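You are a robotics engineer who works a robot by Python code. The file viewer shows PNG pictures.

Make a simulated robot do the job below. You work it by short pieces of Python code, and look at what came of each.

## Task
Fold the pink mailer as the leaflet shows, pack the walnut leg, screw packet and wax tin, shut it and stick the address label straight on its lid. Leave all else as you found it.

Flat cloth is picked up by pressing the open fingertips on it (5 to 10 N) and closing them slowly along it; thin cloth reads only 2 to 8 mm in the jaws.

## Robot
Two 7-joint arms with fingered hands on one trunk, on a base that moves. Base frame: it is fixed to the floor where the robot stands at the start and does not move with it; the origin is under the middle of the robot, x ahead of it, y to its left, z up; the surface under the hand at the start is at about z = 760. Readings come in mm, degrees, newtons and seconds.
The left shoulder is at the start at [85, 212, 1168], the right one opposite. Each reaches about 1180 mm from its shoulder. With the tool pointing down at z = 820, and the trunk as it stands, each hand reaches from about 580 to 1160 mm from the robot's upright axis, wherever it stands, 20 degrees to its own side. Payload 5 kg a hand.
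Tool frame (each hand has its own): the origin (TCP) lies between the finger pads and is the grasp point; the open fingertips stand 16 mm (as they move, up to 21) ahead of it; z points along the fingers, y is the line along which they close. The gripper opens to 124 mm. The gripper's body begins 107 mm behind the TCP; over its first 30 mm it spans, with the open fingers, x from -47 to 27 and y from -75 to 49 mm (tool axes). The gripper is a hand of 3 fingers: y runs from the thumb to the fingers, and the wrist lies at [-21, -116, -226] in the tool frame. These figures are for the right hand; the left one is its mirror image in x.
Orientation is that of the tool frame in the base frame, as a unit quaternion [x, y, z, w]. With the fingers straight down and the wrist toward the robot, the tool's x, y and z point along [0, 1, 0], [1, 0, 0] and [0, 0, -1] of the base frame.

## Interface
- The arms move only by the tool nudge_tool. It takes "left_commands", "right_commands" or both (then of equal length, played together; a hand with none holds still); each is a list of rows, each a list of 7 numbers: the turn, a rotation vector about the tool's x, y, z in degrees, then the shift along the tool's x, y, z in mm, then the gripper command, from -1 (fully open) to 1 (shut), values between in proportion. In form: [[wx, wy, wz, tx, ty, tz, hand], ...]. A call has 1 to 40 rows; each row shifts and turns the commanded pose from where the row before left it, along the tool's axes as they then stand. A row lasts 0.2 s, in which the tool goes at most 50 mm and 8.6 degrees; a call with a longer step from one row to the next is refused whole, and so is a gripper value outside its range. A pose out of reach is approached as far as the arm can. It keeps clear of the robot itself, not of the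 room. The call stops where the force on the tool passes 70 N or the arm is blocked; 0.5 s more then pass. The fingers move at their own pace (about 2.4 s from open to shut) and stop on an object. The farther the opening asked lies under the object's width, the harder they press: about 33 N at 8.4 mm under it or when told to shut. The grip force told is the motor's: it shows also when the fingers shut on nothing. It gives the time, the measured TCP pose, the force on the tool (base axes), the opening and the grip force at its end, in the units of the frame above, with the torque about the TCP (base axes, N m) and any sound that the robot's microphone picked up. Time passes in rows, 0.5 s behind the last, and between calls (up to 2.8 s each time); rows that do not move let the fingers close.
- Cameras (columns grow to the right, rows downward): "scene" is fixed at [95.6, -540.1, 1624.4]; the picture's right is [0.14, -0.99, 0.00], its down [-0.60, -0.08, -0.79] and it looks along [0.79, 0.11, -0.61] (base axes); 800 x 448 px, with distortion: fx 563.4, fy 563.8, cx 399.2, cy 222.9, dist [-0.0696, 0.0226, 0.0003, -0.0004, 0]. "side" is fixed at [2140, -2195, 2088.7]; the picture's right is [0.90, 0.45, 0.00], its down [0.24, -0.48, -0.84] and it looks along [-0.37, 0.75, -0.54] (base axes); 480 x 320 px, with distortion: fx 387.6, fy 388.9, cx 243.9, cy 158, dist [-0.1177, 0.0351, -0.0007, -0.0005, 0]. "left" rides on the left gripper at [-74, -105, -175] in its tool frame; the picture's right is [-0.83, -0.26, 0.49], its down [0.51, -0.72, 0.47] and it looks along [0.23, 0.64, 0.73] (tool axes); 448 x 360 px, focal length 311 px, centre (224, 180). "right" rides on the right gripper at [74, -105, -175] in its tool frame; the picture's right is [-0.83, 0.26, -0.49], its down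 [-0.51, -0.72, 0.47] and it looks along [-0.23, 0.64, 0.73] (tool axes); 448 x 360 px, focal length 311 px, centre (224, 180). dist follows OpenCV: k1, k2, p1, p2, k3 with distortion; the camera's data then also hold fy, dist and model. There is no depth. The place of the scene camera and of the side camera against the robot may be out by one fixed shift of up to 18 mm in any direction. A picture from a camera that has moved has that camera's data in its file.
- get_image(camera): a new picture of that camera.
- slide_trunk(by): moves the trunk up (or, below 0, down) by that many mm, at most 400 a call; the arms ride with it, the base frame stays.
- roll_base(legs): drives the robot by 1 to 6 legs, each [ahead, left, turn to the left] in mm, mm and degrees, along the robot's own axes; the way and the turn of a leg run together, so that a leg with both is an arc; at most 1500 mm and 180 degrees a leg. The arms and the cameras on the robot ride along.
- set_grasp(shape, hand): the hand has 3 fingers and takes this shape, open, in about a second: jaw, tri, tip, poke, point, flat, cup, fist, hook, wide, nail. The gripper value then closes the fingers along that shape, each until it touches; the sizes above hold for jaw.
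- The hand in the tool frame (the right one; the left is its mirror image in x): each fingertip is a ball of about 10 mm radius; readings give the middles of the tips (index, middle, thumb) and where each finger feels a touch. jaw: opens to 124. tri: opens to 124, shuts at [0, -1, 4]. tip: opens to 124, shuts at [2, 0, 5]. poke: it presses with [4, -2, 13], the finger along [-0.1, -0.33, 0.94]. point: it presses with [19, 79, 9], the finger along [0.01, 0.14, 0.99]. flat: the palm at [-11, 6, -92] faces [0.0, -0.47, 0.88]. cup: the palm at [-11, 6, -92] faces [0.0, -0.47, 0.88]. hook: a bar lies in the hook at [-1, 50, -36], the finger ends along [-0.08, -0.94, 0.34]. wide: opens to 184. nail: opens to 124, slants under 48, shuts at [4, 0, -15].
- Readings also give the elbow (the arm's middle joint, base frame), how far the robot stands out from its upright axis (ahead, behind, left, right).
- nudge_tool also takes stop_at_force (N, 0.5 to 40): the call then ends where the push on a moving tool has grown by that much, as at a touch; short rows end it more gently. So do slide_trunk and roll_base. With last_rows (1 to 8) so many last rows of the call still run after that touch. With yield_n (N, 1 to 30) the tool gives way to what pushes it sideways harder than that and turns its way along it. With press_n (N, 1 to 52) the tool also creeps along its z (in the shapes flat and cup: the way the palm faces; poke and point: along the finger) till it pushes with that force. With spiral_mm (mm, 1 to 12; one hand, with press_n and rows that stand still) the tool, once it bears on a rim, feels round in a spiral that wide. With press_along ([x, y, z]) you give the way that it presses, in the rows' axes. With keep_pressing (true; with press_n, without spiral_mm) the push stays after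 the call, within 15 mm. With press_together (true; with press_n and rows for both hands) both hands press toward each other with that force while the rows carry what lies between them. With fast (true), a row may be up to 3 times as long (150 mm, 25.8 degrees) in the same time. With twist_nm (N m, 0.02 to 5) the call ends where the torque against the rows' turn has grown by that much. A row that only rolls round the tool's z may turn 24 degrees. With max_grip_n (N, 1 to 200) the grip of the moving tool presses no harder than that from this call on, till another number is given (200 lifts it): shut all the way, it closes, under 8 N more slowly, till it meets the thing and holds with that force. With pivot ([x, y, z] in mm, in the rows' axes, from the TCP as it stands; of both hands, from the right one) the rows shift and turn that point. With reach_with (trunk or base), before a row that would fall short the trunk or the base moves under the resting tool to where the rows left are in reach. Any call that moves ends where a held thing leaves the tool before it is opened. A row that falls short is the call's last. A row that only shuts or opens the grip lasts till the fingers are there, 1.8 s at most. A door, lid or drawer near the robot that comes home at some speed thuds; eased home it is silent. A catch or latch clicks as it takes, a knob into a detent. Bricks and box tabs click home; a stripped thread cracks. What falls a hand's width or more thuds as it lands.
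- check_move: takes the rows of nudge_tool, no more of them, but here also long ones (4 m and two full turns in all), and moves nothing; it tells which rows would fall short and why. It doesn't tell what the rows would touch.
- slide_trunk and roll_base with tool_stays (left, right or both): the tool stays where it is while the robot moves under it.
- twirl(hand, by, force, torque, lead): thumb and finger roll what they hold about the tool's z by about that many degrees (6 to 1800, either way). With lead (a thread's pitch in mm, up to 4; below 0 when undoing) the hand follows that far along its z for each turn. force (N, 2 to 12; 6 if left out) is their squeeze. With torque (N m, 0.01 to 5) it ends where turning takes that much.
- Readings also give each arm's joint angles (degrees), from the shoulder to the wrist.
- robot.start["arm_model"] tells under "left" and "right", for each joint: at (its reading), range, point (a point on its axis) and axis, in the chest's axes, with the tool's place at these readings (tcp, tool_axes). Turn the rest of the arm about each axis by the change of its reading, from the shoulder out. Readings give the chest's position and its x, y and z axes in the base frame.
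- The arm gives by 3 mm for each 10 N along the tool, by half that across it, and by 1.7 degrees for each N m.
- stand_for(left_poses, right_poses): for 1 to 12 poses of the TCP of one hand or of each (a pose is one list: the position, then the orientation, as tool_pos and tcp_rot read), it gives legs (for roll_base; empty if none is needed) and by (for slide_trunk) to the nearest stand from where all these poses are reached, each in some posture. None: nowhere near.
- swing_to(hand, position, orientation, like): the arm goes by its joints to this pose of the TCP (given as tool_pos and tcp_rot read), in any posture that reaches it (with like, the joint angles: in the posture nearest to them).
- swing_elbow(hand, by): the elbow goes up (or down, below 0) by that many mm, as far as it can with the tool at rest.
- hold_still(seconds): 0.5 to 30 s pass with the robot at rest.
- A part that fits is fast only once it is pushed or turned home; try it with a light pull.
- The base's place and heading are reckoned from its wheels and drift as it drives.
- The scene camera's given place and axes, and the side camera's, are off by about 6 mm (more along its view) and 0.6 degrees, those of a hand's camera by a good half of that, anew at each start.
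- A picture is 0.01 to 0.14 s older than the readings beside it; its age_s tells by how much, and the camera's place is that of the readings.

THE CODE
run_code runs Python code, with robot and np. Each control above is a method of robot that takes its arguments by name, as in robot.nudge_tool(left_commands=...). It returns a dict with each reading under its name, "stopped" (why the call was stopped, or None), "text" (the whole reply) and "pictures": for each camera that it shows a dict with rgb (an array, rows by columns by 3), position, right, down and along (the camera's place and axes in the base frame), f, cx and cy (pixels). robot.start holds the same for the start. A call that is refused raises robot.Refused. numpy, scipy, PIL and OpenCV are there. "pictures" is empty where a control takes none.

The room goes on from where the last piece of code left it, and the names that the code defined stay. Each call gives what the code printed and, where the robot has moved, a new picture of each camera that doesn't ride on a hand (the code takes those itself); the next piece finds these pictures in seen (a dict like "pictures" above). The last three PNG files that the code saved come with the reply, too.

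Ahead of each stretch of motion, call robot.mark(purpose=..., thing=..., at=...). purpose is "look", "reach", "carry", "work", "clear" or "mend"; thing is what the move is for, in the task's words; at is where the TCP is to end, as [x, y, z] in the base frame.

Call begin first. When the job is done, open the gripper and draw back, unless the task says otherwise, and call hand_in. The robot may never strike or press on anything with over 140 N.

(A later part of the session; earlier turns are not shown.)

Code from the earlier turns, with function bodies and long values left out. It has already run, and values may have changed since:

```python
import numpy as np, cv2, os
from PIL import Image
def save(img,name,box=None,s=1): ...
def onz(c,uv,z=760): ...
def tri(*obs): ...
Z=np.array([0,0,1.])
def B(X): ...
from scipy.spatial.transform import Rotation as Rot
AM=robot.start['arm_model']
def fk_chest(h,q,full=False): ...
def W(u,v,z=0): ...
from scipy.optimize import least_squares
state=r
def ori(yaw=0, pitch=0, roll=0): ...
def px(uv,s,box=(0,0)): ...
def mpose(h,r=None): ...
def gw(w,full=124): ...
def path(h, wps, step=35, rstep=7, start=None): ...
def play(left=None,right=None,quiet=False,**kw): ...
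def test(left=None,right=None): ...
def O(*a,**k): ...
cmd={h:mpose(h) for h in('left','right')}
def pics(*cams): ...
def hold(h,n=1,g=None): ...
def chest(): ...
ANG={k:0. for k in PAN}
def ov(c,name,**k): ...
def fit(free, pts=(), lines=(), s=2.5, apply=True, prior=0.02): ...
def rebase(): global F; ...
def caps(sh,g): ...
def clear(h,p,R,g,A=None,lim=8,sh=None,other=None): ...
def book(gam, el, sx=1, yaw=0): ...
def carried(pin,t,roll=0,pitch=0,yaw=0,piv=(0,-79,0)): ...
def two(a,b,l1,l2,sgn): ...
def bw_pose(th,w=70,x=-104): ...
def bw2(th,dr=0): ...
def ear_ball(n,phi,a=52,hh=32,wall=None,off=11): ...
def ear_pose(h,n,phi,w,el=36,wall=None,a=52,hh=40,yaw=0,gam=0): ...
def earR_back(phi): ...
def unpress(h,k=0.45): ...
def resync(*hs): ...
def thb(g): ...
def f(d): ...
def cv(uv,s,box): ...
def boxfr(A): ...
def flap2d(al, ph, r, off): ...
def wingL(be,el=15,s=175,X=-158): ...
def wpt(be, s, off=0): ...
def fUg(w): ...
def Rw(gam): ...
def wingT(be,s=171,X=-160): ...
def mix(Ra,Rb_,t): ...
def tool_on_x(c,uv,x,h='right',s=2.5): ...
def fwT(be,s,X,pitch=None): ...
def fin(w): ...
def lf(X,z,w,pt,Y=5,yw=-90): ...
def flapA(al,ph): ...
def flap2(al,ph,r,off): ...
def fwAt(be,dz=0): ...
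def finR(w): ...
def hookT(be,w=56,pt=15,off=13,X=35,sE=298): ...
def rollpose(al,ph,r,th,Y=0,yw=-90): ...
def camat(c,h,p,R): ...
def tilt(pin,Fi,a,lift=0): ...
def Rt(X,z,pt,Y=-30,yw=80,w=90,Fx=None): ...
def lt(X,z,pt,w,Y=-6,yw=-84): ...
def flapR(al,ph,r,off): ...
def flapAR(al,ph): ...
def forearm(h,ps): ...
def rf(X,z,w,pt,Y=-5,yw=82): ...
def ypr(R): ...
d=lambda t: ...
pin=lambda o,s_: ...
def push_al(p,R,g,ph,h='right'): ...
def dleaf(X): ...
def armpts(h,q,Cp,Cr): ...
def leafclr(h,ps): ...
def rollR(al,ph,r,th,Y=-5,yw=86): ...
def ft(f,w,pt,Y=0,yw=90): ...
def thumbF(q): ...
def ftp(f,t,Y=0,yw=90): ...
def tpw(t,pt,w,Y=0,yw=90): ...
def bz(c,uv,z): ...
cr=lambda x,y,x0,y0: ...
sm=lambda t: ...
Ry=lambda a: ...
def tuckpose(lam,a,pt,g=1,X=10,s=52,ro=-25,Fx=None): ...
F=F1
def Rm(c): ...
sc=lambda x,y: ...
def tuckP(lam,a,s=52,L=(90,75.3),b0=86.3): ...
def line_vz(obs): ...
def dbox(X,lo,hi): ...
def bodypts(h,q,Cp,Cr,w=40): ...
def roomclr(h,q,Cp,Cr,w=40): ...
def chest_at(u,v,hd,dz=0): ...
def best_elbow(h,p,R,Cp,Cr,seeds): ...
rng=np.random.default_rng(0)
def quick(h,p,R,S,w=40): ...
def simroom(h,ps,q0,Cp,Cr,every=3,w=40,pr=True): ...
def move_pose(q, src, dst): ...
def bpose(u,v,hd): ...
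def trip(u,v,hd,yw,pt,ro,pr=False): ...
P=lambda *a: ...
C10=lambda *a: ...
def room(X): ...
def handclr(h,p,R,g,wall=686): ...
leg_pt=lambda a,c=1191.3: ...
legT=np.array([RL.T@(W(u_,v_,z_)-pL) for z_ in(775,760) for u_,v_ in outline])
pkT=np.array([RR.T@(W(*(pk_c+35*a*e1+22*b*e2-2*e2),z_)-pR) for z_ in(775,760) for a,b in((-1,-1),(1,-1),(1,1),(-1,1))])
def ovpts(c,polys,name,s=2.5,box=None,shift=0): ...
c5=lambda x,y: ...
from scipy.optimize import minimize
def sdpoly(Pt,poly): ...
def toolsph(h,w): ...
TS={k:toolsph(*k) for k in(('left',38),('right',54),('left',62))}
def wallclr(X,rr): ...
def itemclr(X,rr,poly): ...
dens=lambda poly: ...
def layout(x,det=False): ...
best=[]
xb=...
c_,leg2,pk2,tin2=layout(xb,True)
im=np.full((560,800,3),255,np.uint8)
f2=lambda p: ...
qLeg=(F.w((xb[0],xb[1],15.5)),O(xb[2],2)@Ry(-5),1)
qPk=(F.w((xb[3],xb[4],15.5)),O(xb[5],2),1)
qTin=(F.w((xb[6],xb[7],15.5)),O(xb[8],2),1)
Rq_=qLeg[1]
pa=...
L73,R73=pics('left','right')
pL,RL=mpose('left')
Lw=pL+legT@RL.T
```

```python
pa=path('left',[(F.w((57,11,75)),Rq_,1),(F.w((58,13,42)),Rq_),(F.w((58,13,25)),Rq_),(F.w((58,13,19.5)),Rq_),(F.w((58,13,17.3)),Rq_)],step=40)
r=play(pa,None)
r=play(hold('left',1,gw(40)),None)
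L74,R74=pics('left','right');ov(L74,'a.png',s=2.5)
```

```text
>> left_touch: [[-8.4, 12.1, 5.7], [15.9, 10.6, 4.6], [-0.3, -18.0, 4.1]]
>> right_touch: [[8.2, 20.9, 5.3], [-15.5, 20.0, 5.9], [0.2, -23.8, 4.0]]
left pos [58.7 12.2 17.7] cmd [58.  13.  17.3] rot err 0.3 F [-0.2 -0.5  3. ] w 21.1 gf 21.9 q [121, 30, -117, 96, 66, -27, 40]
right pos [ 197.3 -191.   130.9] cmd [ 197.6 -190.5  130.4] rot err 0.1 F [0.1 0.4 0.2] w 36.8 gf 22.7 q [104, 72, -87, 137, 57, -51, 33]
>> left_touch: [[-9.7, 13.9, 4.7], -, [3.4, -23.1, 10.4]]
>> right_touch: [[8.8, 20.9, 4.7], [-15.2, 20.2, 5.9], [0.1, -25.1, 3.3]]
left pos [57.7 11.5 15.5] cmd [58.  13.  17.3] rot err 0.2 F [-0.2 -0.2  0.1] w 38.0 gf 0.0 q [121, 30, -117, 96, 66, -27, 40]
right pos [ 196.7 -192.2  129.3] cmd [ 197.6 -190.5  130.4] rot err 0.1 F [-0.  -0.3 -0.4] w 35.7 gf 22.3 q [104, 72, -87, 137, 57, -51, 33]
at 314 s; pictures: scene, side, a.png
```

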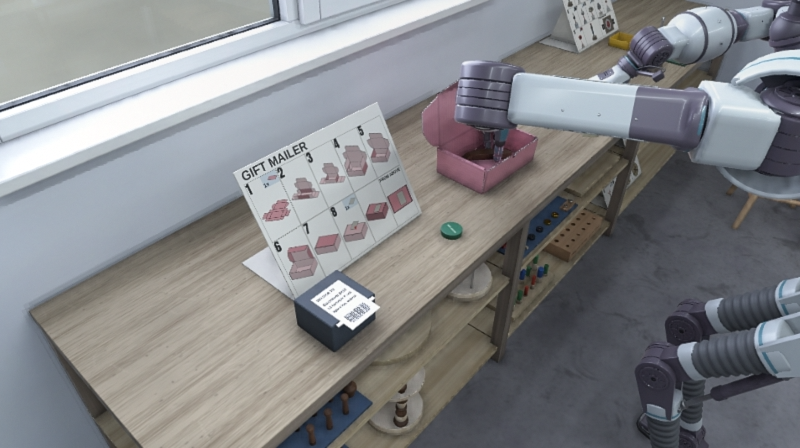

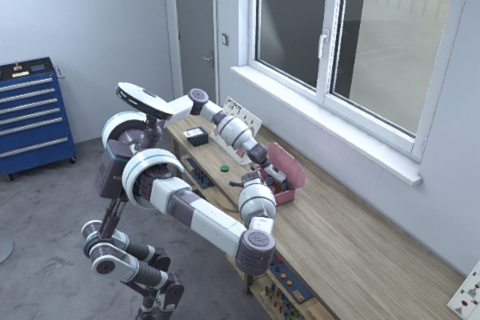

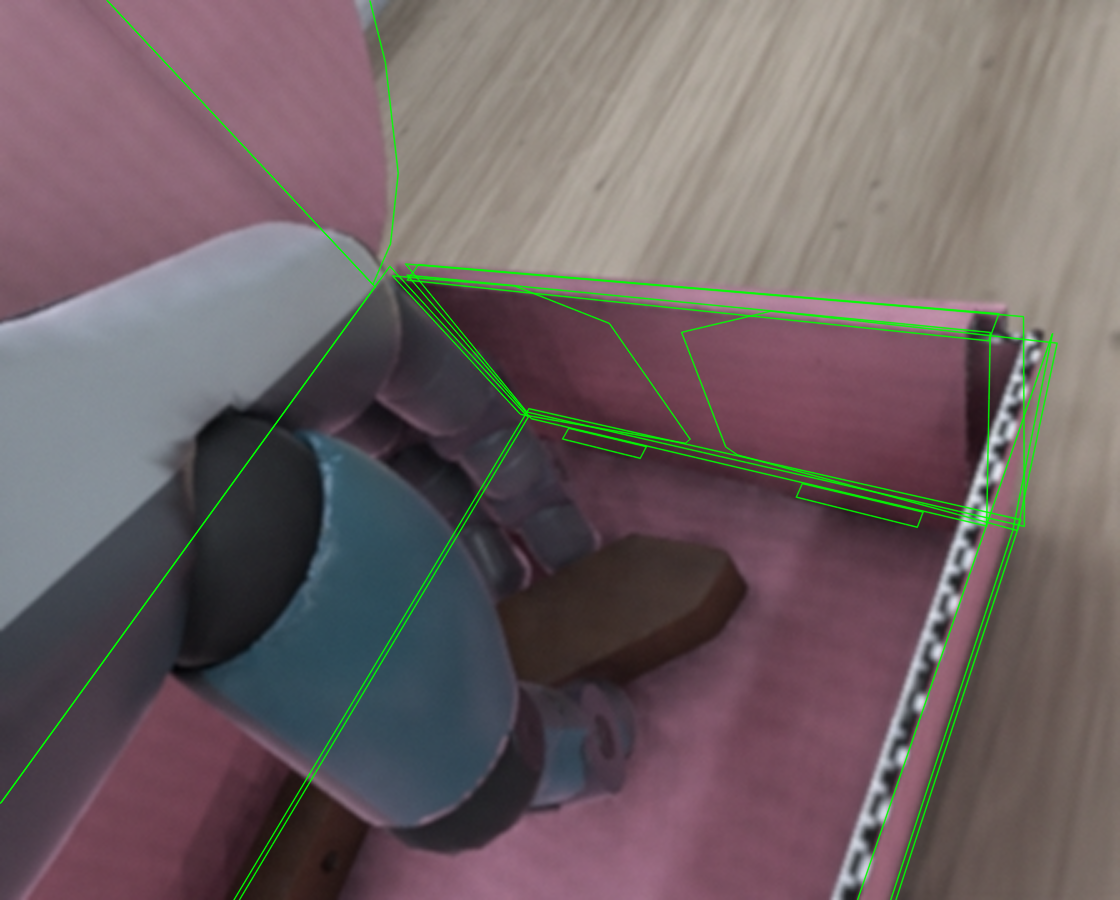

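```python
tinP=W(1284,179,0);Rt_=O(-38,2)
pa=hold('left',1,gw(46))+path('left',[(F.w((57,11,30)),Rq_,gw(46)),(F.w((54,6,65)),Rq_),(F.w((45,-3,102)),Rq_),(F.w((-20,-35,125)),mix(Rq_,Rt_,.4),gw(72)),(F.w((-190,-95,118)),Rt_),(tinP+Z*822,Rt_)],step=40)
Rk=O(84,2)
pk=hold('right',5)+path('right',[(F.w((110,-110,128)),mix(cmd['right'][1],Rk,.55),1,5),(F.w((30,-45,118)),Rk,1,4),(F.w((6,-31,95)),Rk,1,2)],step=36)
N=max(len(pa),len(pk));print(len(pa),len(pk))
for i in range(3,N):
    a=pa[min(i,len(pa)-1)];b=pk[min(i,len(pk)-1)];print(i,clear('left',*a,None,15),clear('right',b[0],b[1],gw(44),None,15,other=('left',*a)),end=';')
q_,m2=simroom('left',pa,state['left_joint angles'],*chest(),w=72,every=99);print(m2)
q_,m2=simroom('right',pk,state['right_joint angles'],*chest(),w=44,every=99);test(pa,pk)
```

```text
15 16
3 {} {};4 {} {};5 {} {};6 {} {};7 {} {};8 {} {};9 {} {};10 {} {};11 {} {};12 {} {};13 {} {};14 {} {};15 {} {};   0 [1662.0, 296.0, 779.0] [120, 29, -117, 96, 66, -27, 40] 0.0 elbow [1190.0, 62.0, 1195.0] {'bench': 56}
   14 [1284.0, 179.0, 822.0] [135, 76, -129, 117, 79, -28, 5] 0.0 elbow [931.0, -215.0, 1221.0] {}
{'leaf': 86, 'gus': 217, 'sill': 322, 'wall': 331, 'bench': 56, 'disp': 203}
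   0 [1789.0, 85.0, 892.0] [104, 72, -87, 136, 58, -51, 33] 0.0 elbow [2256.0, -233.0, 1158.0] {}
   15 [1608.0, 256.0, 857.0] [105, 38, -85, 97, 97, -52, -30] 0.0 elbow [2084.0, -13.0, 1108.0] {}
check(16 rows): every row is in reach
left fingertips at the last pose, as now bent (base frame): [[1206.0, -539.0, 818.0], [1201.0, -516.0, 818.0], [1155.0, -545.0, 817.0]]
right fingertips at the last pose, as now bent (base frame): [[1467.0, -637.0, 852.0], [1482.0, -619.0, 852.0], [1516.0, -670.0, 851.0]]
at 314 s; pictures: scene, side
```

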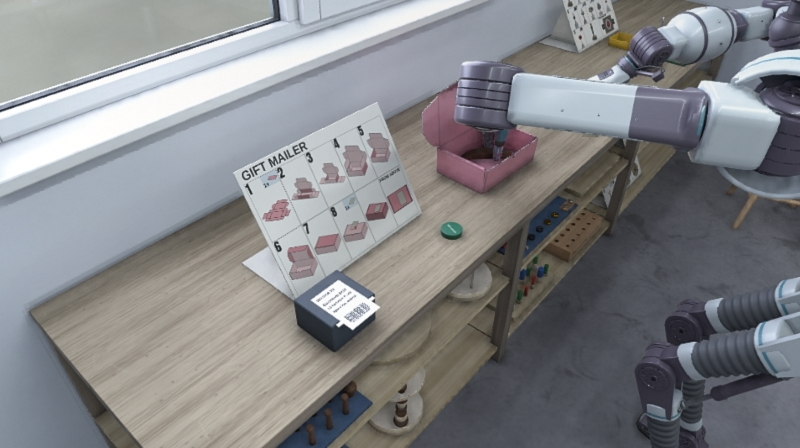

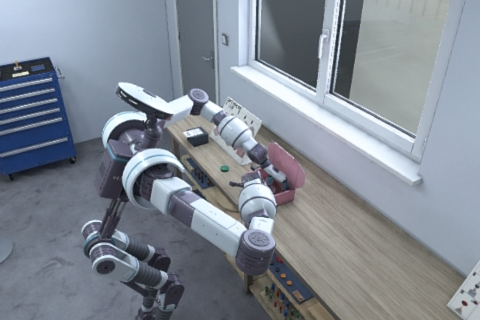

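```python
robot.mark(purpose='carry',thing='screw packet',at=list(map(float,qPk[0])))
r=play(pa,pk)
L75,R75=pics('left','right');save(L75,'a.png',None,2.5);ov(R75,'b.png',s=2.5)
```

```text
>> right_touch: [[9.0, 21.3, 4.1], [-14.4, 20.4, 5.1], [-0.2, -23.3, 4.3]]
left pos [-312.1 -126.5   59.8] cmd [-312.2 -127.6   60. ] rot err 0.5 F [ 0.1 -0.3  0.3] w 71.1 gf 0.1 q [128, 77, -122, 117, 79, -29, 3]
right pos [  5.6 -32.1  94.2] cmd [  6. -31.  95.] rot err 0.2 F [-0.3  0.3 -0.4] w 36.9 gf 22.2 q [106, 38, -87, 97, 97, -51, -30]
at 318 s; pictures: scene, side, a.png, b.png
```

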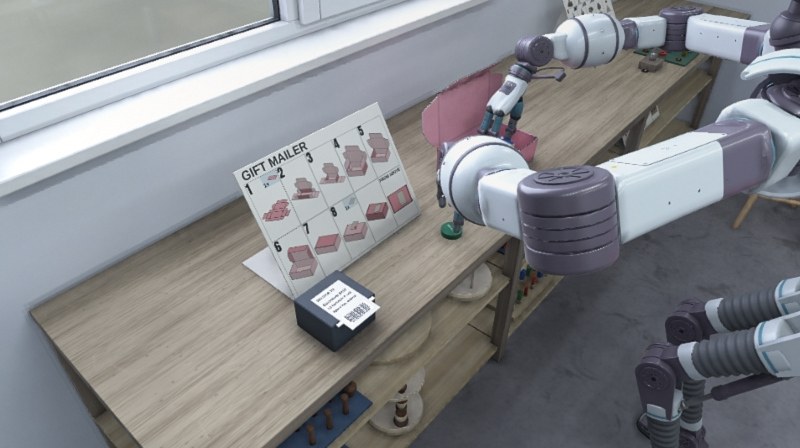

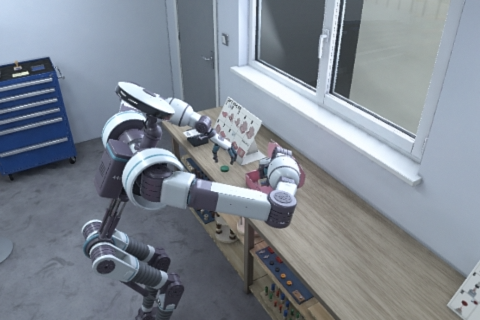

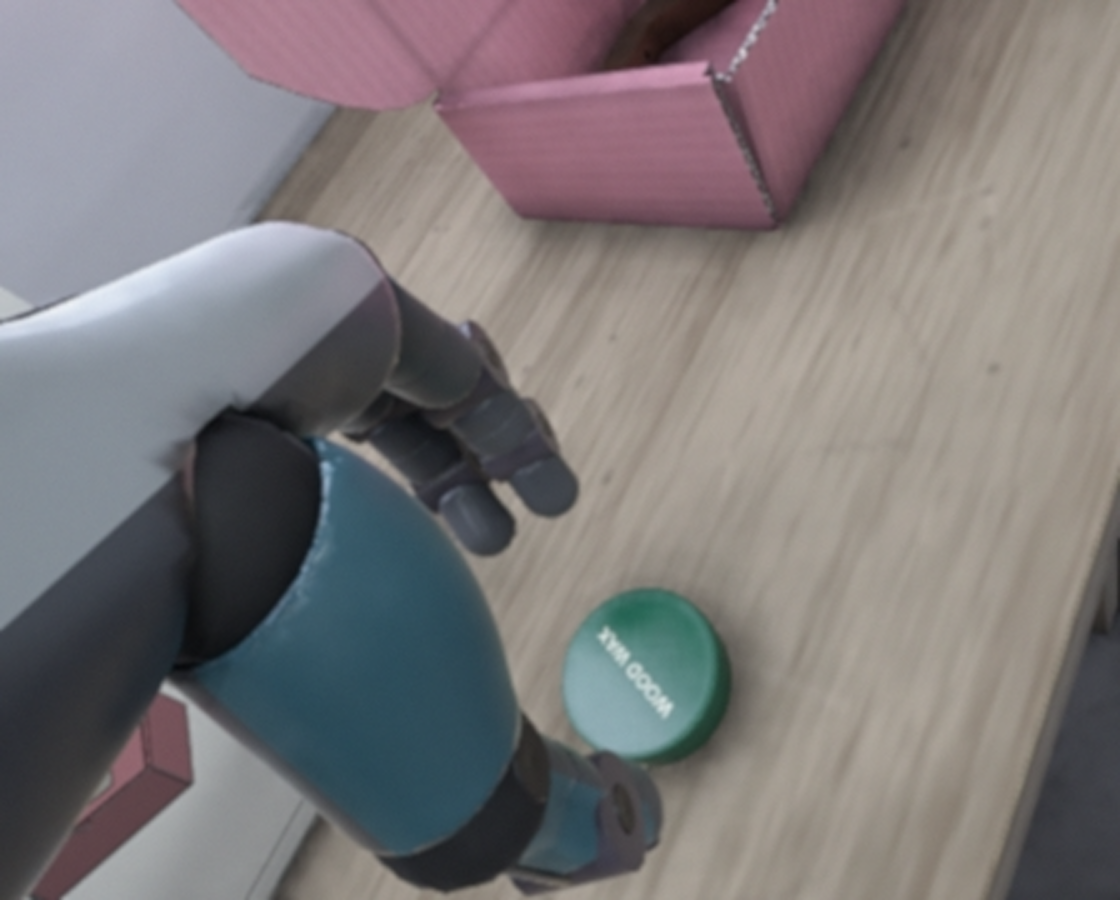

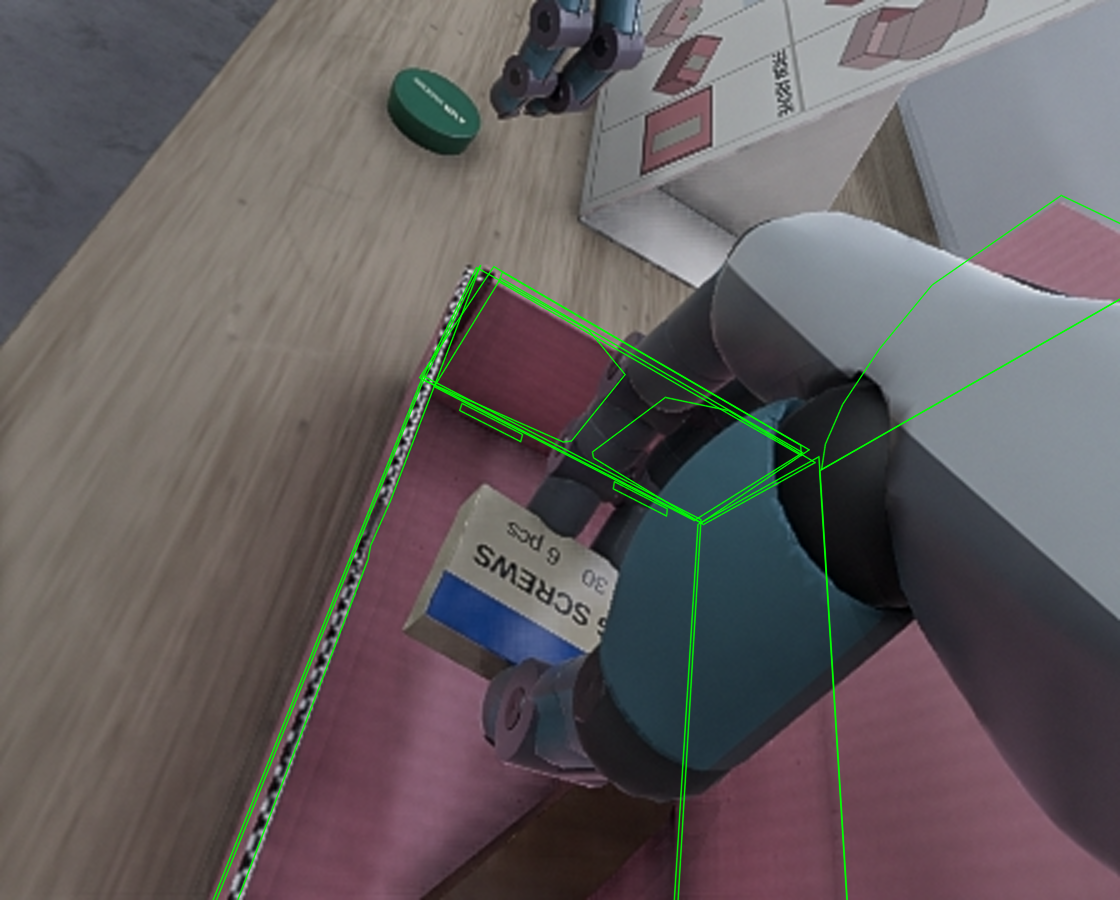

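```python
pts=[(L75,'base',(-126,-80),(778,230)),(L75,'base',(-126,80),(522,219)),(L75,'fw',(-123,-154),(726,78)),(L75,'oL',(-202,80),(437,110)),(R75,'fw',(-123,-154),(471,267)),(R75,'wL',(-181,278),(1063,201))]
lines=[(R75,'fw',(10,-154),(123,-154),(226,898)),(R75,'fw',(10,-154),(123,-154),(310,690))]
fit(['x','y','yaw','bw'],pts,lines);rebase()
tc,e_=tri((L75,px((637,673),2.5)),(R75,px((437,101),2.5)));print('tin top centre',B(tc).round(1),np.round(e_,1))
ed=B(onz(L75,np.array(P((562,680),(590,615),(650,588),(705,620),(716,675),(690,730),(640,758),(580,732))),775))[:,:2]
s_=least_squares(lambda x:np.linalg.norm(ed-x[:2],axis=1)-x[2],[1284,179,26]);print(s_.x.round(1),s_.fun.round(1))
print('leg front edge',F.l(onz(R75,np.array(P((420,897),(550,790))),762)).round(), 'hand',F.l(mpose('right')[0]).round())
```

```text
{'x': -2.5, 'y': -1.6, 'yaw': -0.2, 'bw': 83.3} res [ 0.4  1.2 -0.4 -1.2  0.9 -0.1  0.2 -2.3  3.1 -3.2  1.1 -0.9  0.6 -0.2]
tin top centre [1284.9  177.4  773.7] [2.1 2.1]
[1285.4  180.    26.2] [ 0.3 -0.1  0.   0.   0.  -0.1  0.2 -0.3]
leg front edge [[ 73. -18.   0.]
 [ 29.  21.   0.]] hand [  8. -30.  94.]
at 318 s; pictures: none, as the robot has not moved
```

```python
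pt_=W(1285.3,179.3,0)-Rt_@np.array([2.,0,0]);pt_[2]=0
pa=path('left',[(pt_+Z*798,Rt_,gw(70),2),(pt_+Z*783,Rt_),(pt_+Z*777,Rt_),(pt_+Z*775.5,Rt_,gw(64))])
pk=path('right',[(F.w((6,-29.5,42)),Rk,1,2),(F.w((6,-29.5,25)),Rk),(F.w((6,-29.5,19.5)),Rk),(F.w((6,-29.5,17.3)),Rk)])
r=play(pa,pk)
robot.mark(purpose='reach',thing='wax tin',at=list(map(float,pt_+Z*776)))
r=play(hold('left',4,1),hold('right',4,gw(58)),max_grip_n=20)
L76,R76=pics('left','right');save(L76,'a.png',None,2);ov(R76,'b.png',s=2)
```

```text
>> left_touch: [[-6.6, 28.3, 6.1], -, [-2.3, -28.6, 8.7]]
>> right_touch: [[8.7, 20.3, 3.8], [-15.0, 20.1, 4.4], [1.4, -25.9, 4.7]]
left pos [-308.  -128.2   15.3] cmd [-306.5 -127.6   13.5] rot err 0.3 F [-0.2 -1.6  6.4] w 53.1 gf 0.1 q [123, 74, -122, 114, 74, -25, 6]
right pos [  6.3 -29.8  19.5] cmd [  6.  -29.5  17.3] rot err 0.3 F [-0.2 -0.1  5.2] w 37.6 gf 22.2 q [101, 36, -88, 93, 95, -47, -34]
>> left_touch: [[-6.6, 18.0, 5.1], [11.0, 15.4, 5.7], [-2.1, -37.5, 7.1]]
>> right_touch: [-, -, [5.0, -45.3, 16.1]]
left pos [-307.8 -128.1   15.8] cmd [-306.5 -127.6   13.5] rot err 0.3 F [-1.6 -0.5  6.6] w 39.0 gf 20.3 q [123, 74, -122, 114, 74, -25, 6]
right pos [  6.4 -29.6  19.5] cmd [  6.  -29.5  17.3] rot err 0.3 F [-0.1  0.4  0.9] w 58.8 gf 0.1 q [101, 36, -88, 93, 95, -47, -34]
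at 323 s; pictures: scene, side, a.png, b.png
```

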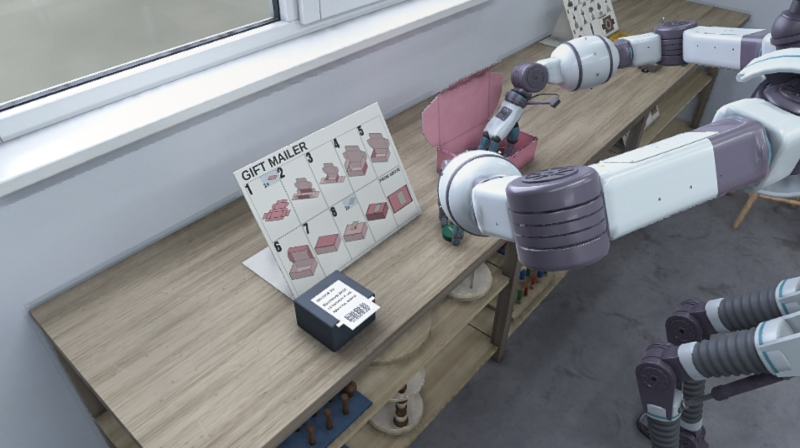

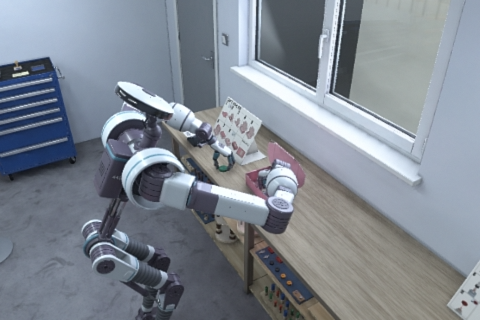

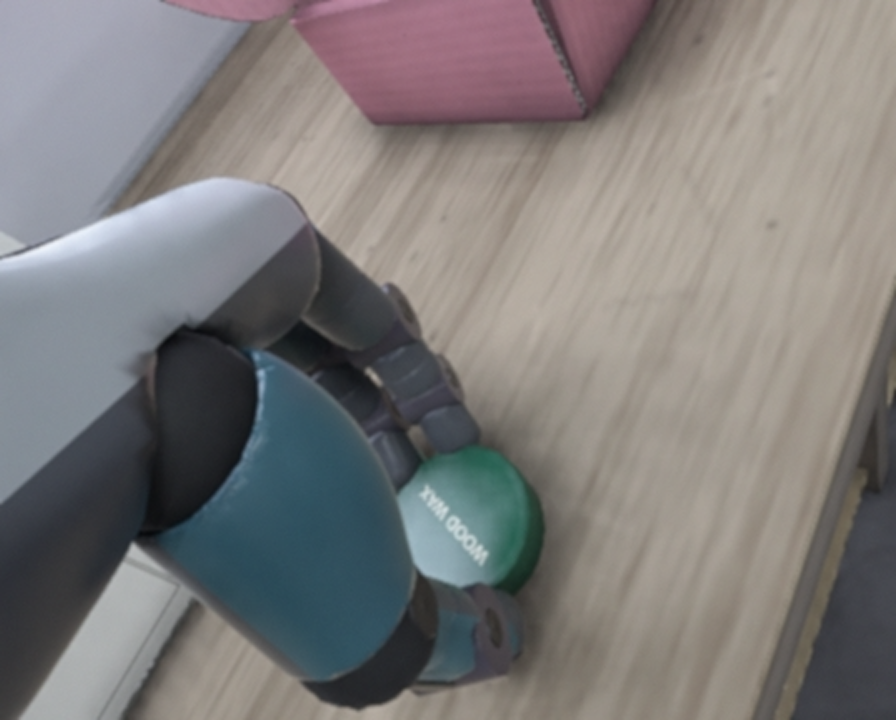

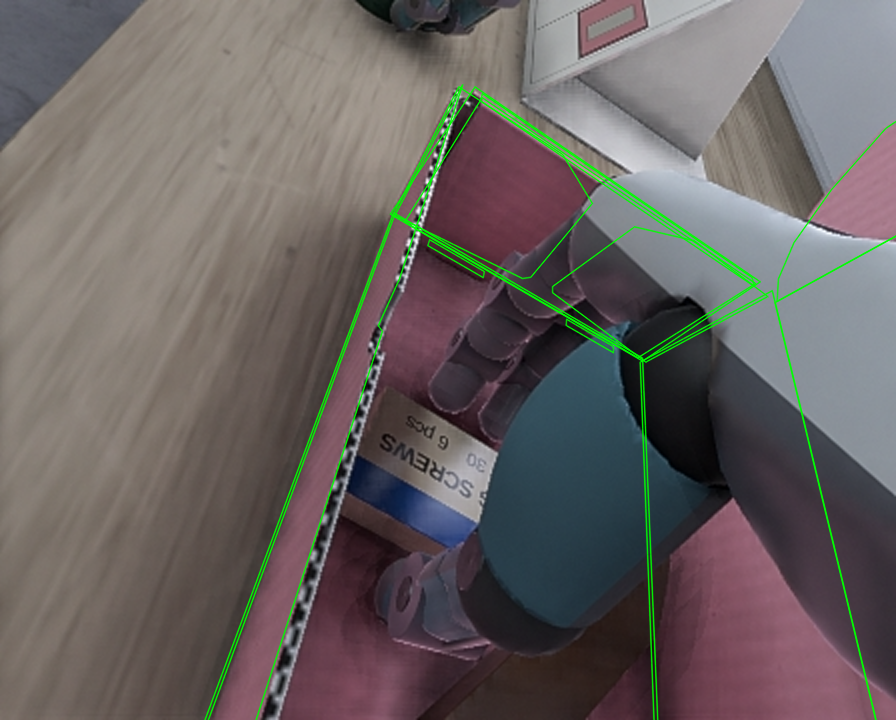

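```python
def wingpose(h,b,om,lead,tau,g=1,s=50,y=103,out=0,Lh=(88,75.5),Fx=None):
    Fx=Fx or F;sx=1 if h=='right' else -1;rb=np.radians(b);ey=np.array([0,-np.cos(rb),np.sin(rb)]);nn=np.array([0,-np.sin(rb),-np.cos(rb)]);ex=np.array([sx,0,0.])
    dd=lambda o:np.cos(np.radians(o))*ex+np.sin(np.radians(o))*nn;mm=lambda o:np.sin(np.radians(o))*ex-np.cos(np.radians(o))*nn
    Pp=np.array([0,Lh[0],Lh[1]])+y*ey+115*ex+s*dd(om)
    yy=mm(om+lead);zz=-(np.cos(np.radians(tau))*dd(om+lead)+np.sin(np.radians(tau))*ey);R=np.c_[np.cross(yy,zz),yy,zz]
    return (Fx.w(Pp-R@np.array([-3.*sx,-1,4.])-out*zz),Fx.R@R,g)
def wingA(b,om,**k):
    A=dict(ANG);A.update(lid=180-b-A['bw'],wL=om,wR=om);A.update(k);return A
seqW=[(94,0,20,40),(93,8,26,40),(92,17,28,40),(92,27,26,40),(91,38,21,40),(91,50,13,40),(90,62,3,40),(89,73,-7,40),(88,83,-15,40),(87,92,-22,40),(80,92,-22,42),(72,92,-23,45),(64,92,-24,48),(56,92,-25,51),(48,92,-26,54)]
WL=[wingpose('left',*a) for a in seqW];WR=[wingpose('right',*a) for a in seqW]
for a,l,r_ in zip(seqW,WL,WR):
    wr=F.l(r_[0]+r_[1]@np.array([-21,-116,-226.]));cm=F.l(r_[0]+r_[1]@np.array([74,-105,-175.]))
    print(a,F.l(r_[0]).round(),'wrist',wr.round(),'cam',cm.round(),{k:v for k,v in clear('right',*r_,wingA(a[0],a[1]),14,other=('left',*l)).items() if 'wR' not in k})
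preR=wingpose('right',94,0,20,40,gw(44),out=45);preL=wingpose('left',94,0,20,40,gw(44),out=45)
pk=path('right',[(F.w((6,-30,50)),Rk,gw(58)),(F.w((10,-32,105)),Rk),(F.w((120,-20,165)),mix(Rk,preR[1],.5),gw(44)),(F.w((205,35,212)),mix(Rk,preR[1],.9)),preR],step=38,rstep=7.5)
print(len(pk));q_,m2=simroom('right',pk+WR,state['right_joint angles'],*chest(),w=10,every=3)
```

```text
(94, 0, 20, 40) [166.  96. 183.] wrist [302. -67. 324.] cam [212. -20. 361.] {}
(93, 8, 26, 40) [166.  87. 184.] wrist [ 256. -107.  323.] cam [179. -39. 360.] {}
(92, 17, 28, 40) [164.  77. 184.] wrist [ 214. -132.  320.] cam [151. -52. 358.] {}
(92, 27, 26, 40) [161.  69. 184.] wrist [ 181. -145.  321.] cam [129. -58. 358.] {}
(91, 38, 21, 40) [156.  59. 184.] wrist [ 153. -159.  317.] cam [110. -67. 355.] {}
(91, 50, 13, 40) [149.  51. 184.] wrist [ 130. -166.  317.] cam [ 94. -71. 355.] {}
(90, 62, 3, 40) [140.  43. 183.] wrist [ 114. -175.  313.] cam [ 81. -80. 353.] {}
(89, 73, -7, 40) [131.  38. 183.] wrist [ 101. -182.  308.] cam [ 70. -87. 350.] {}
(88, 83, -15, 40) [122.  34. 182.] wrist [  85. -187.  303.] cam [ 57. -91. 346.] {}
(87, 92, -22, 40) [115.  32. 181.] wrist [  69. -190.  298.] cam [ 45. -94. 343.] {'wrist/hand': -5}
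(80, 92, -22, 42) [115.  19. 173.] wrist [  68. -212.  270.] cam [  43. -120.  323.] {'wrist/hand': -9}
(72, 92, -23, 45) [114.   7. 163.] wrist [  69. -233.  237.] cam [  42. -147.  298.] {'wrist/hand': -8}
(64, 92, -24, 48) [114.  -4. 151.] wrist [  69. -250.  202.] cam [  40. -170.  270.] {'wrist/hand': -8}
(56, 92, -25, 51) [114. -14. 137.] wrist [  69. -263.  165.] cam [  38. -190.  239.] {'wrist/hand': -8}
(48, 92, -26, 54) [114. -21. 123.] wrist [  69. -272.  126.] cam [  36. -206.  205.] {'wrist/hand': -10}
20
   0 [1605.0, 255.0, 812.0] [103, 37, -88, 95, 96, -49, -32] 0.0 elbow [2077.0, -14.0, 1093.0] {}
   3 [1623.0, 254.0, 874.0] [106, 41, -85, 99, 97, -49, -25] 0.0 elbow [2105.0, -27.0, 1119.0] {}
   6 [1664.0, 255.0, 897.0] [104, 48, -84, 103, 96, -41, -7] 0.0 elbow [2154.0, -73.0, 1122.0] {}
   9 [1706.0, 257.0, 920.0] [103, 56, -84, 108, 89, -34, 16] 0.0 elbow [2194.0, -119.0, 1130.0] {}
   12 [1745.0, 272.0, 940.0] [102, 61, -82, 111, 77, -31, 42] 0.0 elbow [2217.0, -154.0, 1133.0] {}
   15 [1783.0, 293.0, 961.0] [99, 64, -77, 112, 64, -33, 69] 0.0 elbow [2229.0, -178.0, 1130.0] {}
   18 [1806.0, 333.0, 974.0] [96, 62, -72, 110, 54, -39, 93] 0.0 elbow [2224.0, -172.0, 1118.0] {}
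   21 [1772.0, 361.0, 946.0] [89, 53, -68, 113, 28, -57, 121] 0.0 elbow [2182.0, -129.0, 1065.0] {}
   24 [1760.0, 334.0, 946.0] [87, 45, -68, 119, 11, -89, 142] 0.0 elbow [2131.0, -90.0, 1025.0] {}
   27 [1734.0, 315.0, 945.0] [86, 39, -70, 120, 6, -100, 148] 0.0 elbow [2096.0, -68.0, 1005.0] {}
   30 [1716.0, 298.0, 935.0] [84, 36, -74, 121, -5, -105, 154] 0.0 elbow [2075.0, -64.0, 984.0] {}
   33 [1714.0, 265.0, 899.0] [80, 38, -85, 120, -29, -104, 162] 0.0 elbow [2082.0, -89.0, 959.0] {}
   34 [1713.0, 257.0, 885.0] [79, 37, -88, 118, -36, -104, 164] 0.0 elbow [2079.0, -94.0, 949.0] {}
at 323 s; pictures: none, as the robot has not moved
```

```python
Cc=chest()
def elbow_to(h,p,R,q0,dz,Cp,Cr):
    lo,hi=np.array(AM[h]['range']).T;pc=Cr.T@(p-Cp);Rc=Cr.T@R;q=np.array(q0,float);z0=(Cp+Cr@fk_chest(h,q,True)[2][3])[2]
    for zt in np.linspace(z0,z0+dz,max(2,int(abs(dz)/40)+1))[1:]:
        def f(x):
            pp,RR,pts,_=fk_chest(h,x,True);return np.r_[pp-pc,Rot.from_matrix(RR@Rc.T).as_rotvec()*200,0.2*((Cp+Cr@pts[3])[2]-zt),0.01*(x-q)]
        q=least_squares(f,np.clip(q,lo+1.1,hi-1.1),bounds=(lo+1,hi-1)).x
    return q
qpre,_=simroom('right',pk,state['right_joint angles'],*Cc,pr=False)
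for dz in(-150,-250,-330):
    q=elbow_to('right',preR[0],preR[1],qpre,dz,*Cc);print(dz,q.round());q_,m2=simroom('right',[preR]+WR,q,*Cc,w=10,every=5);print(m2)
```

```text
-150 [ 68.  46. -32. 108.  49. -59.  80.]
   0 [1805.0, 359.0, 975.0] [68, 46, -32, 108, 49, -59, 80] 0.0 elbow [2149.0, -165.0, 960.0] {}
   5 [1760.0, 334.0, 946.0] [62, 29, -36, 119, -3, -91, 116] 0.0 elbow [2031.0, -144.0, 866.0] {}
   10 [1717.0, 310.0, 943.0] [62, 22, -43, 119, -19, -102, 124] 0.0 elbow [1973.0, -131.0, 843.0] {}
   15 [1713.0, 257.0, 885.0] [52, 30, -56, 118, -52, -86, 146] 0.0 elbow [2025.0, -220.0, 818.0] {}
{'leaf': 389, 'gus': 478, 'sill': 252, 'wall': 290, 'bench': 73, 'disp': 641}
-250 [ 60.  29. -11. 108.  41. -73.  64.]
   0 [1805.0, 359.0, 975.0] [60, 29, -11, 108, 41, -73, 64] 0.0 elbow [2039.0, -158.0, 860.0] {}
   5 [1760.0, 334.0, 946.0] [53, 12, -20, 119, -13, -88, 95] 0.0 elbow [1904.0, -179.0, 791.0] {}
   10 [1717.0, 310.0, 943.0] [51, 6, -27, 119, -32, -93, 105] 0.0 elbow [1851.0, -189.0, 777.0] {}
   15 [1713.0, 257.0, 885.0] [37, 16, -37, 118, -60, -69, 134] 0.0 elbow [1925.0, -311.0, 751.0] {}
{'leaf': 389, 'gus': 478, 'sill': 252, 'wall': 290, 'bench': 81, 'disp': 641}
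-330 [ 59.   5.   9. 108.  28. -88.  43.]
   0 [1805.0, 359.0, 975.0] [59, 5, 9, 108, 28, -88, 43] 0.0 elbow [1864.0, -130.0, 812.0] {}
   5 [1760.0, 334.0, 946.0] [48, -12, -3, 119, -24, -80, 70] 0.0 elbow [1715.0, -206.0, 777.0] {}
   10 [1717.0, 310.0, 943.0] [43, -18, -11, 119, -44, -76, 83] 0.0 elbow [1661.0, -249.0, 776.0] {}
   15 [1713.0, 257.0, 885.0] [24, -9, -16, 118, -67, -41, 118] 0.0 elbow [1720.0, -401.0, 738.0] {}
{'leaf': 389, 'gus': 478, 'sill': 252, 'wall': 290, 'bench': 85, 'disp': 628}
at 323 s; pictures: none, as the robot has not moved
```

```python
pl_=F.l(cmd['left'][0])
pa=path('left',[(F.w((pl_[0],pl_[1],30)),Rt_,1),(F.w((pl_[0]+15,pl_[1]+8,75)),Rt_,1,2),(F.w((-235,-95,112)),Rt_,1,3),(F.w((-140,-52,122)),Rt_,1,4),(F.w((-72,-17,112)),Rt_,1,3),(F.w((-58,-11,80)),Rt_,1,2),(F.w((-58,-11,45)),Rt_,1,2),(F.w((-58,-11,26)),Rt_,1,1),(F.w((-58,-11,20)),Rt_,1,1),(F.w((-58,-11,18)),Rt_,1,1)],step=38)
N=max(len(pa),len(pk));print(len(pa),len(pk))
for i in range(N):
    a=pa[min(i,len(pa)-1)];b=pk[min(i,len(pk)-1)];print(i,{k:v for k,v in clear('left',a[0],a[1],gw(66),None,12).items() if 'table' not in k and 'base' not in k},clear('right',*b,None,12,other=('left',a[0],a[1],gw(60))),end=';')
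test(pa,pk)
```

```text
20 20
0 {} {'wrist/tuck': 5};1 {} {};2 {} {};3 {} {};4 {} {};5 {} {};6 {} {};7 {} {};8 {} {};9 {} {};10 {} {};11 {} {};12 {} {};13 {} {};14 {} {};15 {} {};16 {} {};17 {'thumb/fw': 12} {};18 {'thumb/fw': 10, 'thumb/sL': 10, 'thumb/iL': 10} {};19 {'thumb/fw': 9, 'thumb/sL': 10, 'thumb/iL': 10} {};check(20 rows): every row is in reach
left fingertips at the last pose, as now bent (base frame): [[1476.0, -596.0, 776.0], [1467.0, -573.0, 776.0], [1410.0, -605.0, 774.0]]
right fingertips at the last pose, as now bent (base frame): [[1742.0, -638.0, 975.0], [1750.0, -652.0, 957.0], [1680.0, -688.0, 975.0]]
at 323 s; pictures: scene, side
```

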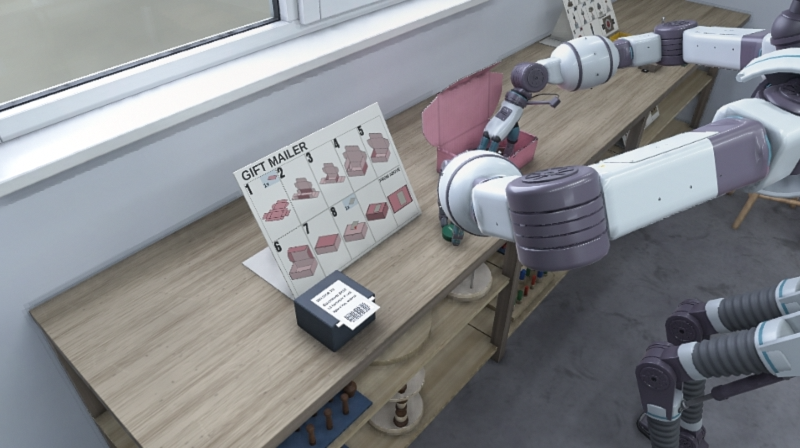

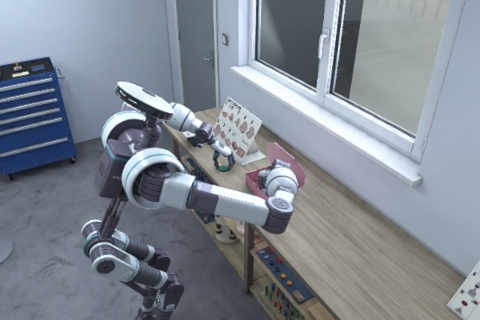

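```python
robot.mark(purpose='carry',thing='wax tin',at=list(map(float,pa[-1][0])))
pa1=hold('left',4,1)+pa[:15]
r=play(pa1,pk)
L77,R77=pics('left','right');ov(L77,'a.png',s=2.5);ov(R77,'b.png',s=2.5)
```

```text
>> left_touch: [[-7.1, 18.1, 4.4], [10.8, 15.8, 6.5], [-1.9, -34.3, 4.5]]
left pos [-57.9 -11.7  78.8] cmd [-58. -11.  80.] rot err 0.5 F [-0.2  0.3 -0.1] w 38.8 gf 20.3 q [122, 45, -112, 108, 60, -37, 39]
right pos [197.2  86.  211.3] cmd [198.8  86.3 212.7] rot err 0.3 F [-0.3  0.1  0.7] w 44.5 gf 0.0 q [97, 60, -73, 108, 51, -40, 100]
at 327 s; pictures: scene, side, a.png, b.png
```

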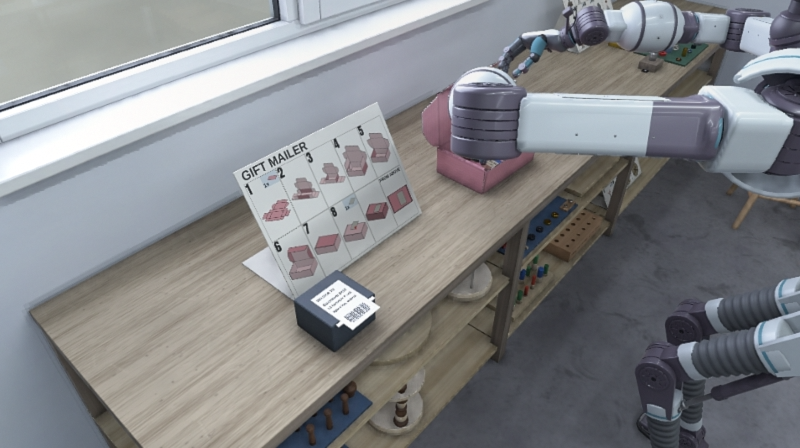

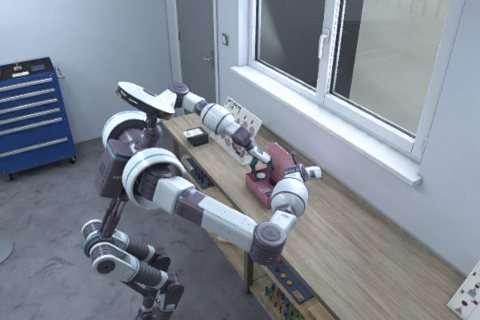

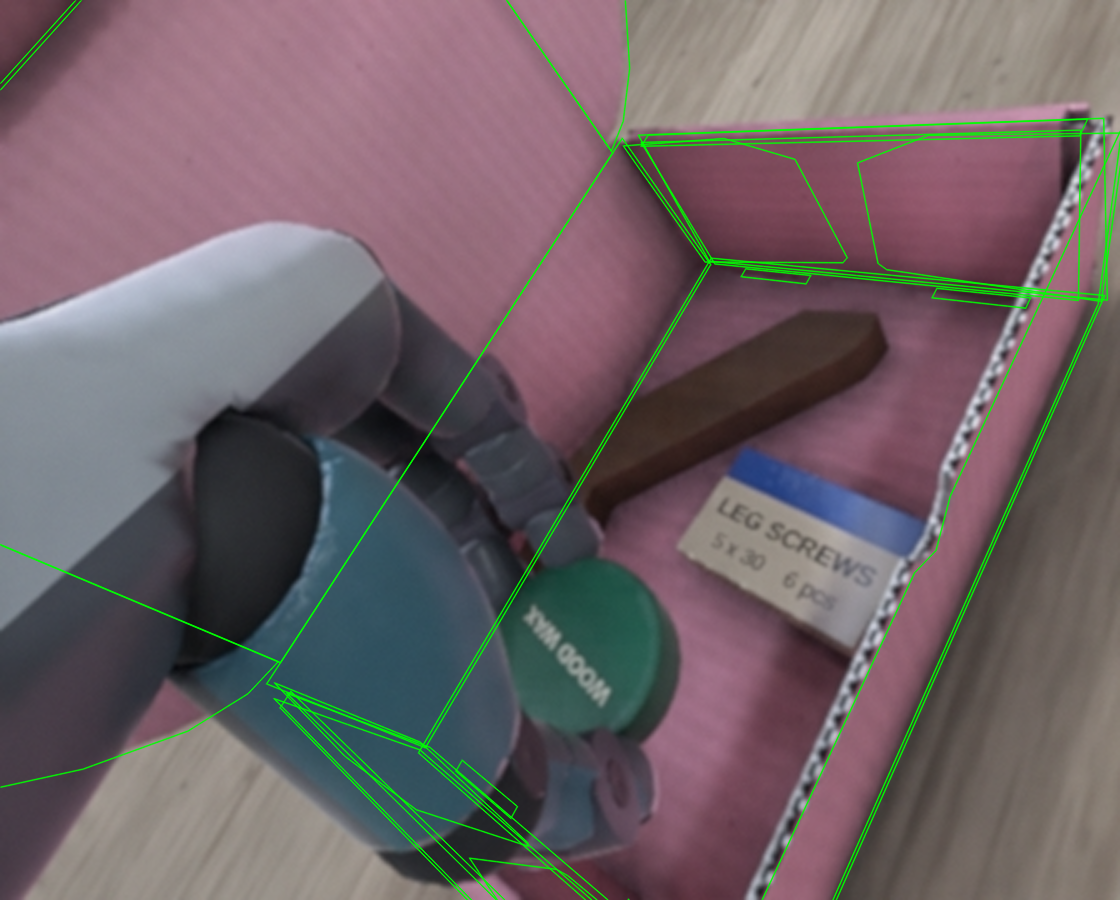

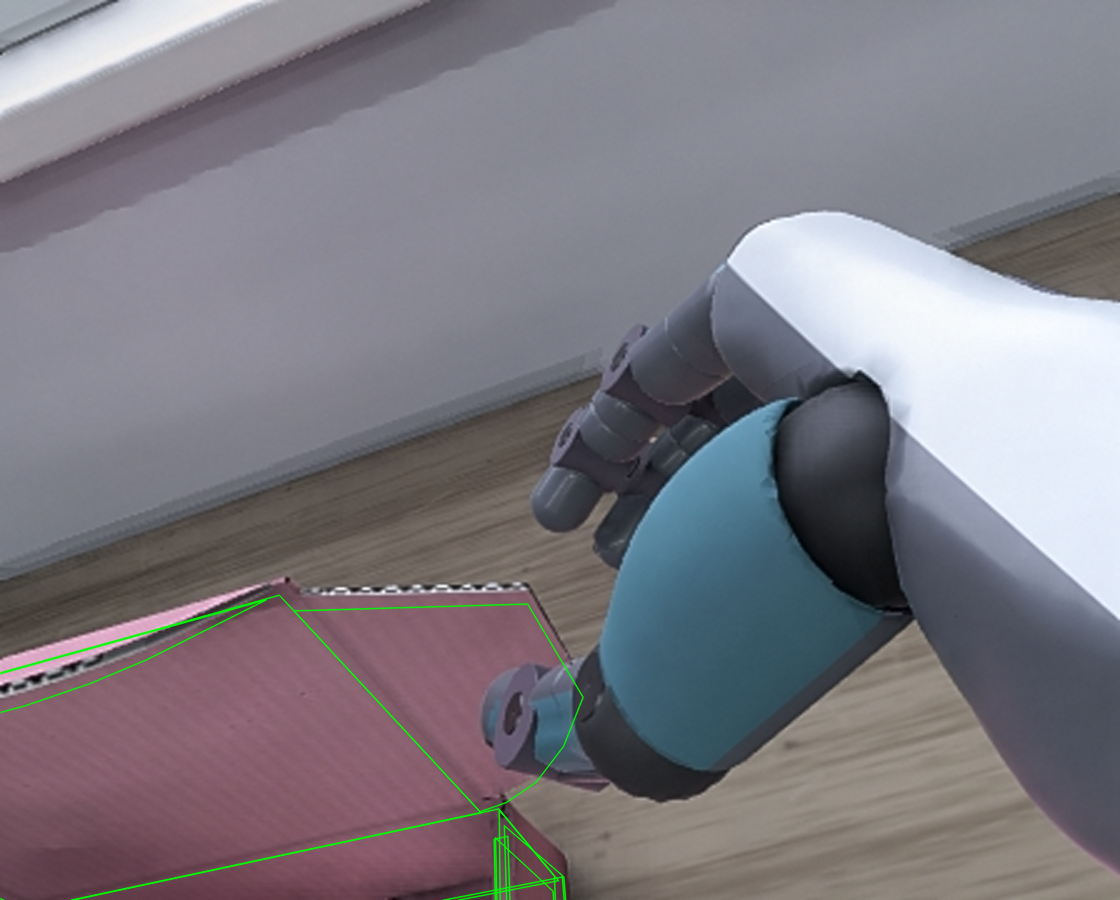

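```python
pts=[(L77,'fw',(123,-154),(1102,118)),(L77,'bw',(123,156),(617,137)),(L77,'fw',(0,-144),(931,530)),(R77,'lid',(115,310),(288,579)),(R77,'wR',(181,278),(527,585)),(R77,'bw',(123,156),(503,797))]
lines=[(L77,'fw',(-10,-154),(-123,-154),(755,895))]
fit(['x','y','yaw','bw','lid'],pts,lines);rebase()
print('packet corners',F.l(onz(L77,np.array(P((677,547),(745,448))),777)).round(),'hand',F.l(cmd['left'][0]).round())
pa=path('left',[(F.w((-59,-12,45)),Rt_,1),(F.w((-59,-12,26)),Rt_,1,1),(F.w((-59,-12,20)),Rt_,1,1),(F.w((-59,-12,18.5)),Rt_,1,1)],step=38)
r=play(pa,None)
r=play(hold('left',3,gw(62)),None)
L78=pics('left')[0];ov(L78,'a.png',s=2.5)
```

```text
{'x': 2.8, 'y': 3.1, 'yaw': 1.0, 'bw': 84.3, 'lid': -0.0} res [ 0.6 -1.2 -0.5 -0.6 -0.7  0.1 -1.3 -0.3  0.8  0.1 -1.   0.3  0. ]
packet corners [[-15.   7.  15.]
 [ 29.   1.  15.]] hand [-61. -13.  80.]
>> left_touch: [[-7.2, 18.2, 4.3], [10.8, 15.9, 6.6], [-0.7, -34.7, 4.9]]
left pos [-57.2 -11.   18.5] cmd [-59.  -12.   18.5] rot err 0.5 F [-0.   0.6  0.2] w 38.8 gf 20.1 q [116, 43, -112, 105, 54, -33, 42]
right pos [196.7  77.2 210.1] cmd [197.5  79.7 212.7] rot err 0.2 F [-0.2 -0.3 -0.7] w 44.5 gf 0.1 q [96, 60, -73, 108, 50, -40, 100]
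left pos [-57.3 -10.8  18.5] cmd [-59.  -12.   18.5] rot err 0.3 F [-0.1 -0.8 -0.2] w 63.5 gf 0.0 q [116, 43, -112, 105, 54, -33, 42]
right pos [197.3  78.5 211.8] cmd [197.5  79.7 212.7] rot err 0.3 F [0.4 0.1 0.9] w 44.5 gf 0.0 q [97, 60, -73, 108, 50, -40, 100]
at 330 s; pictures: scene, side, a.png
```

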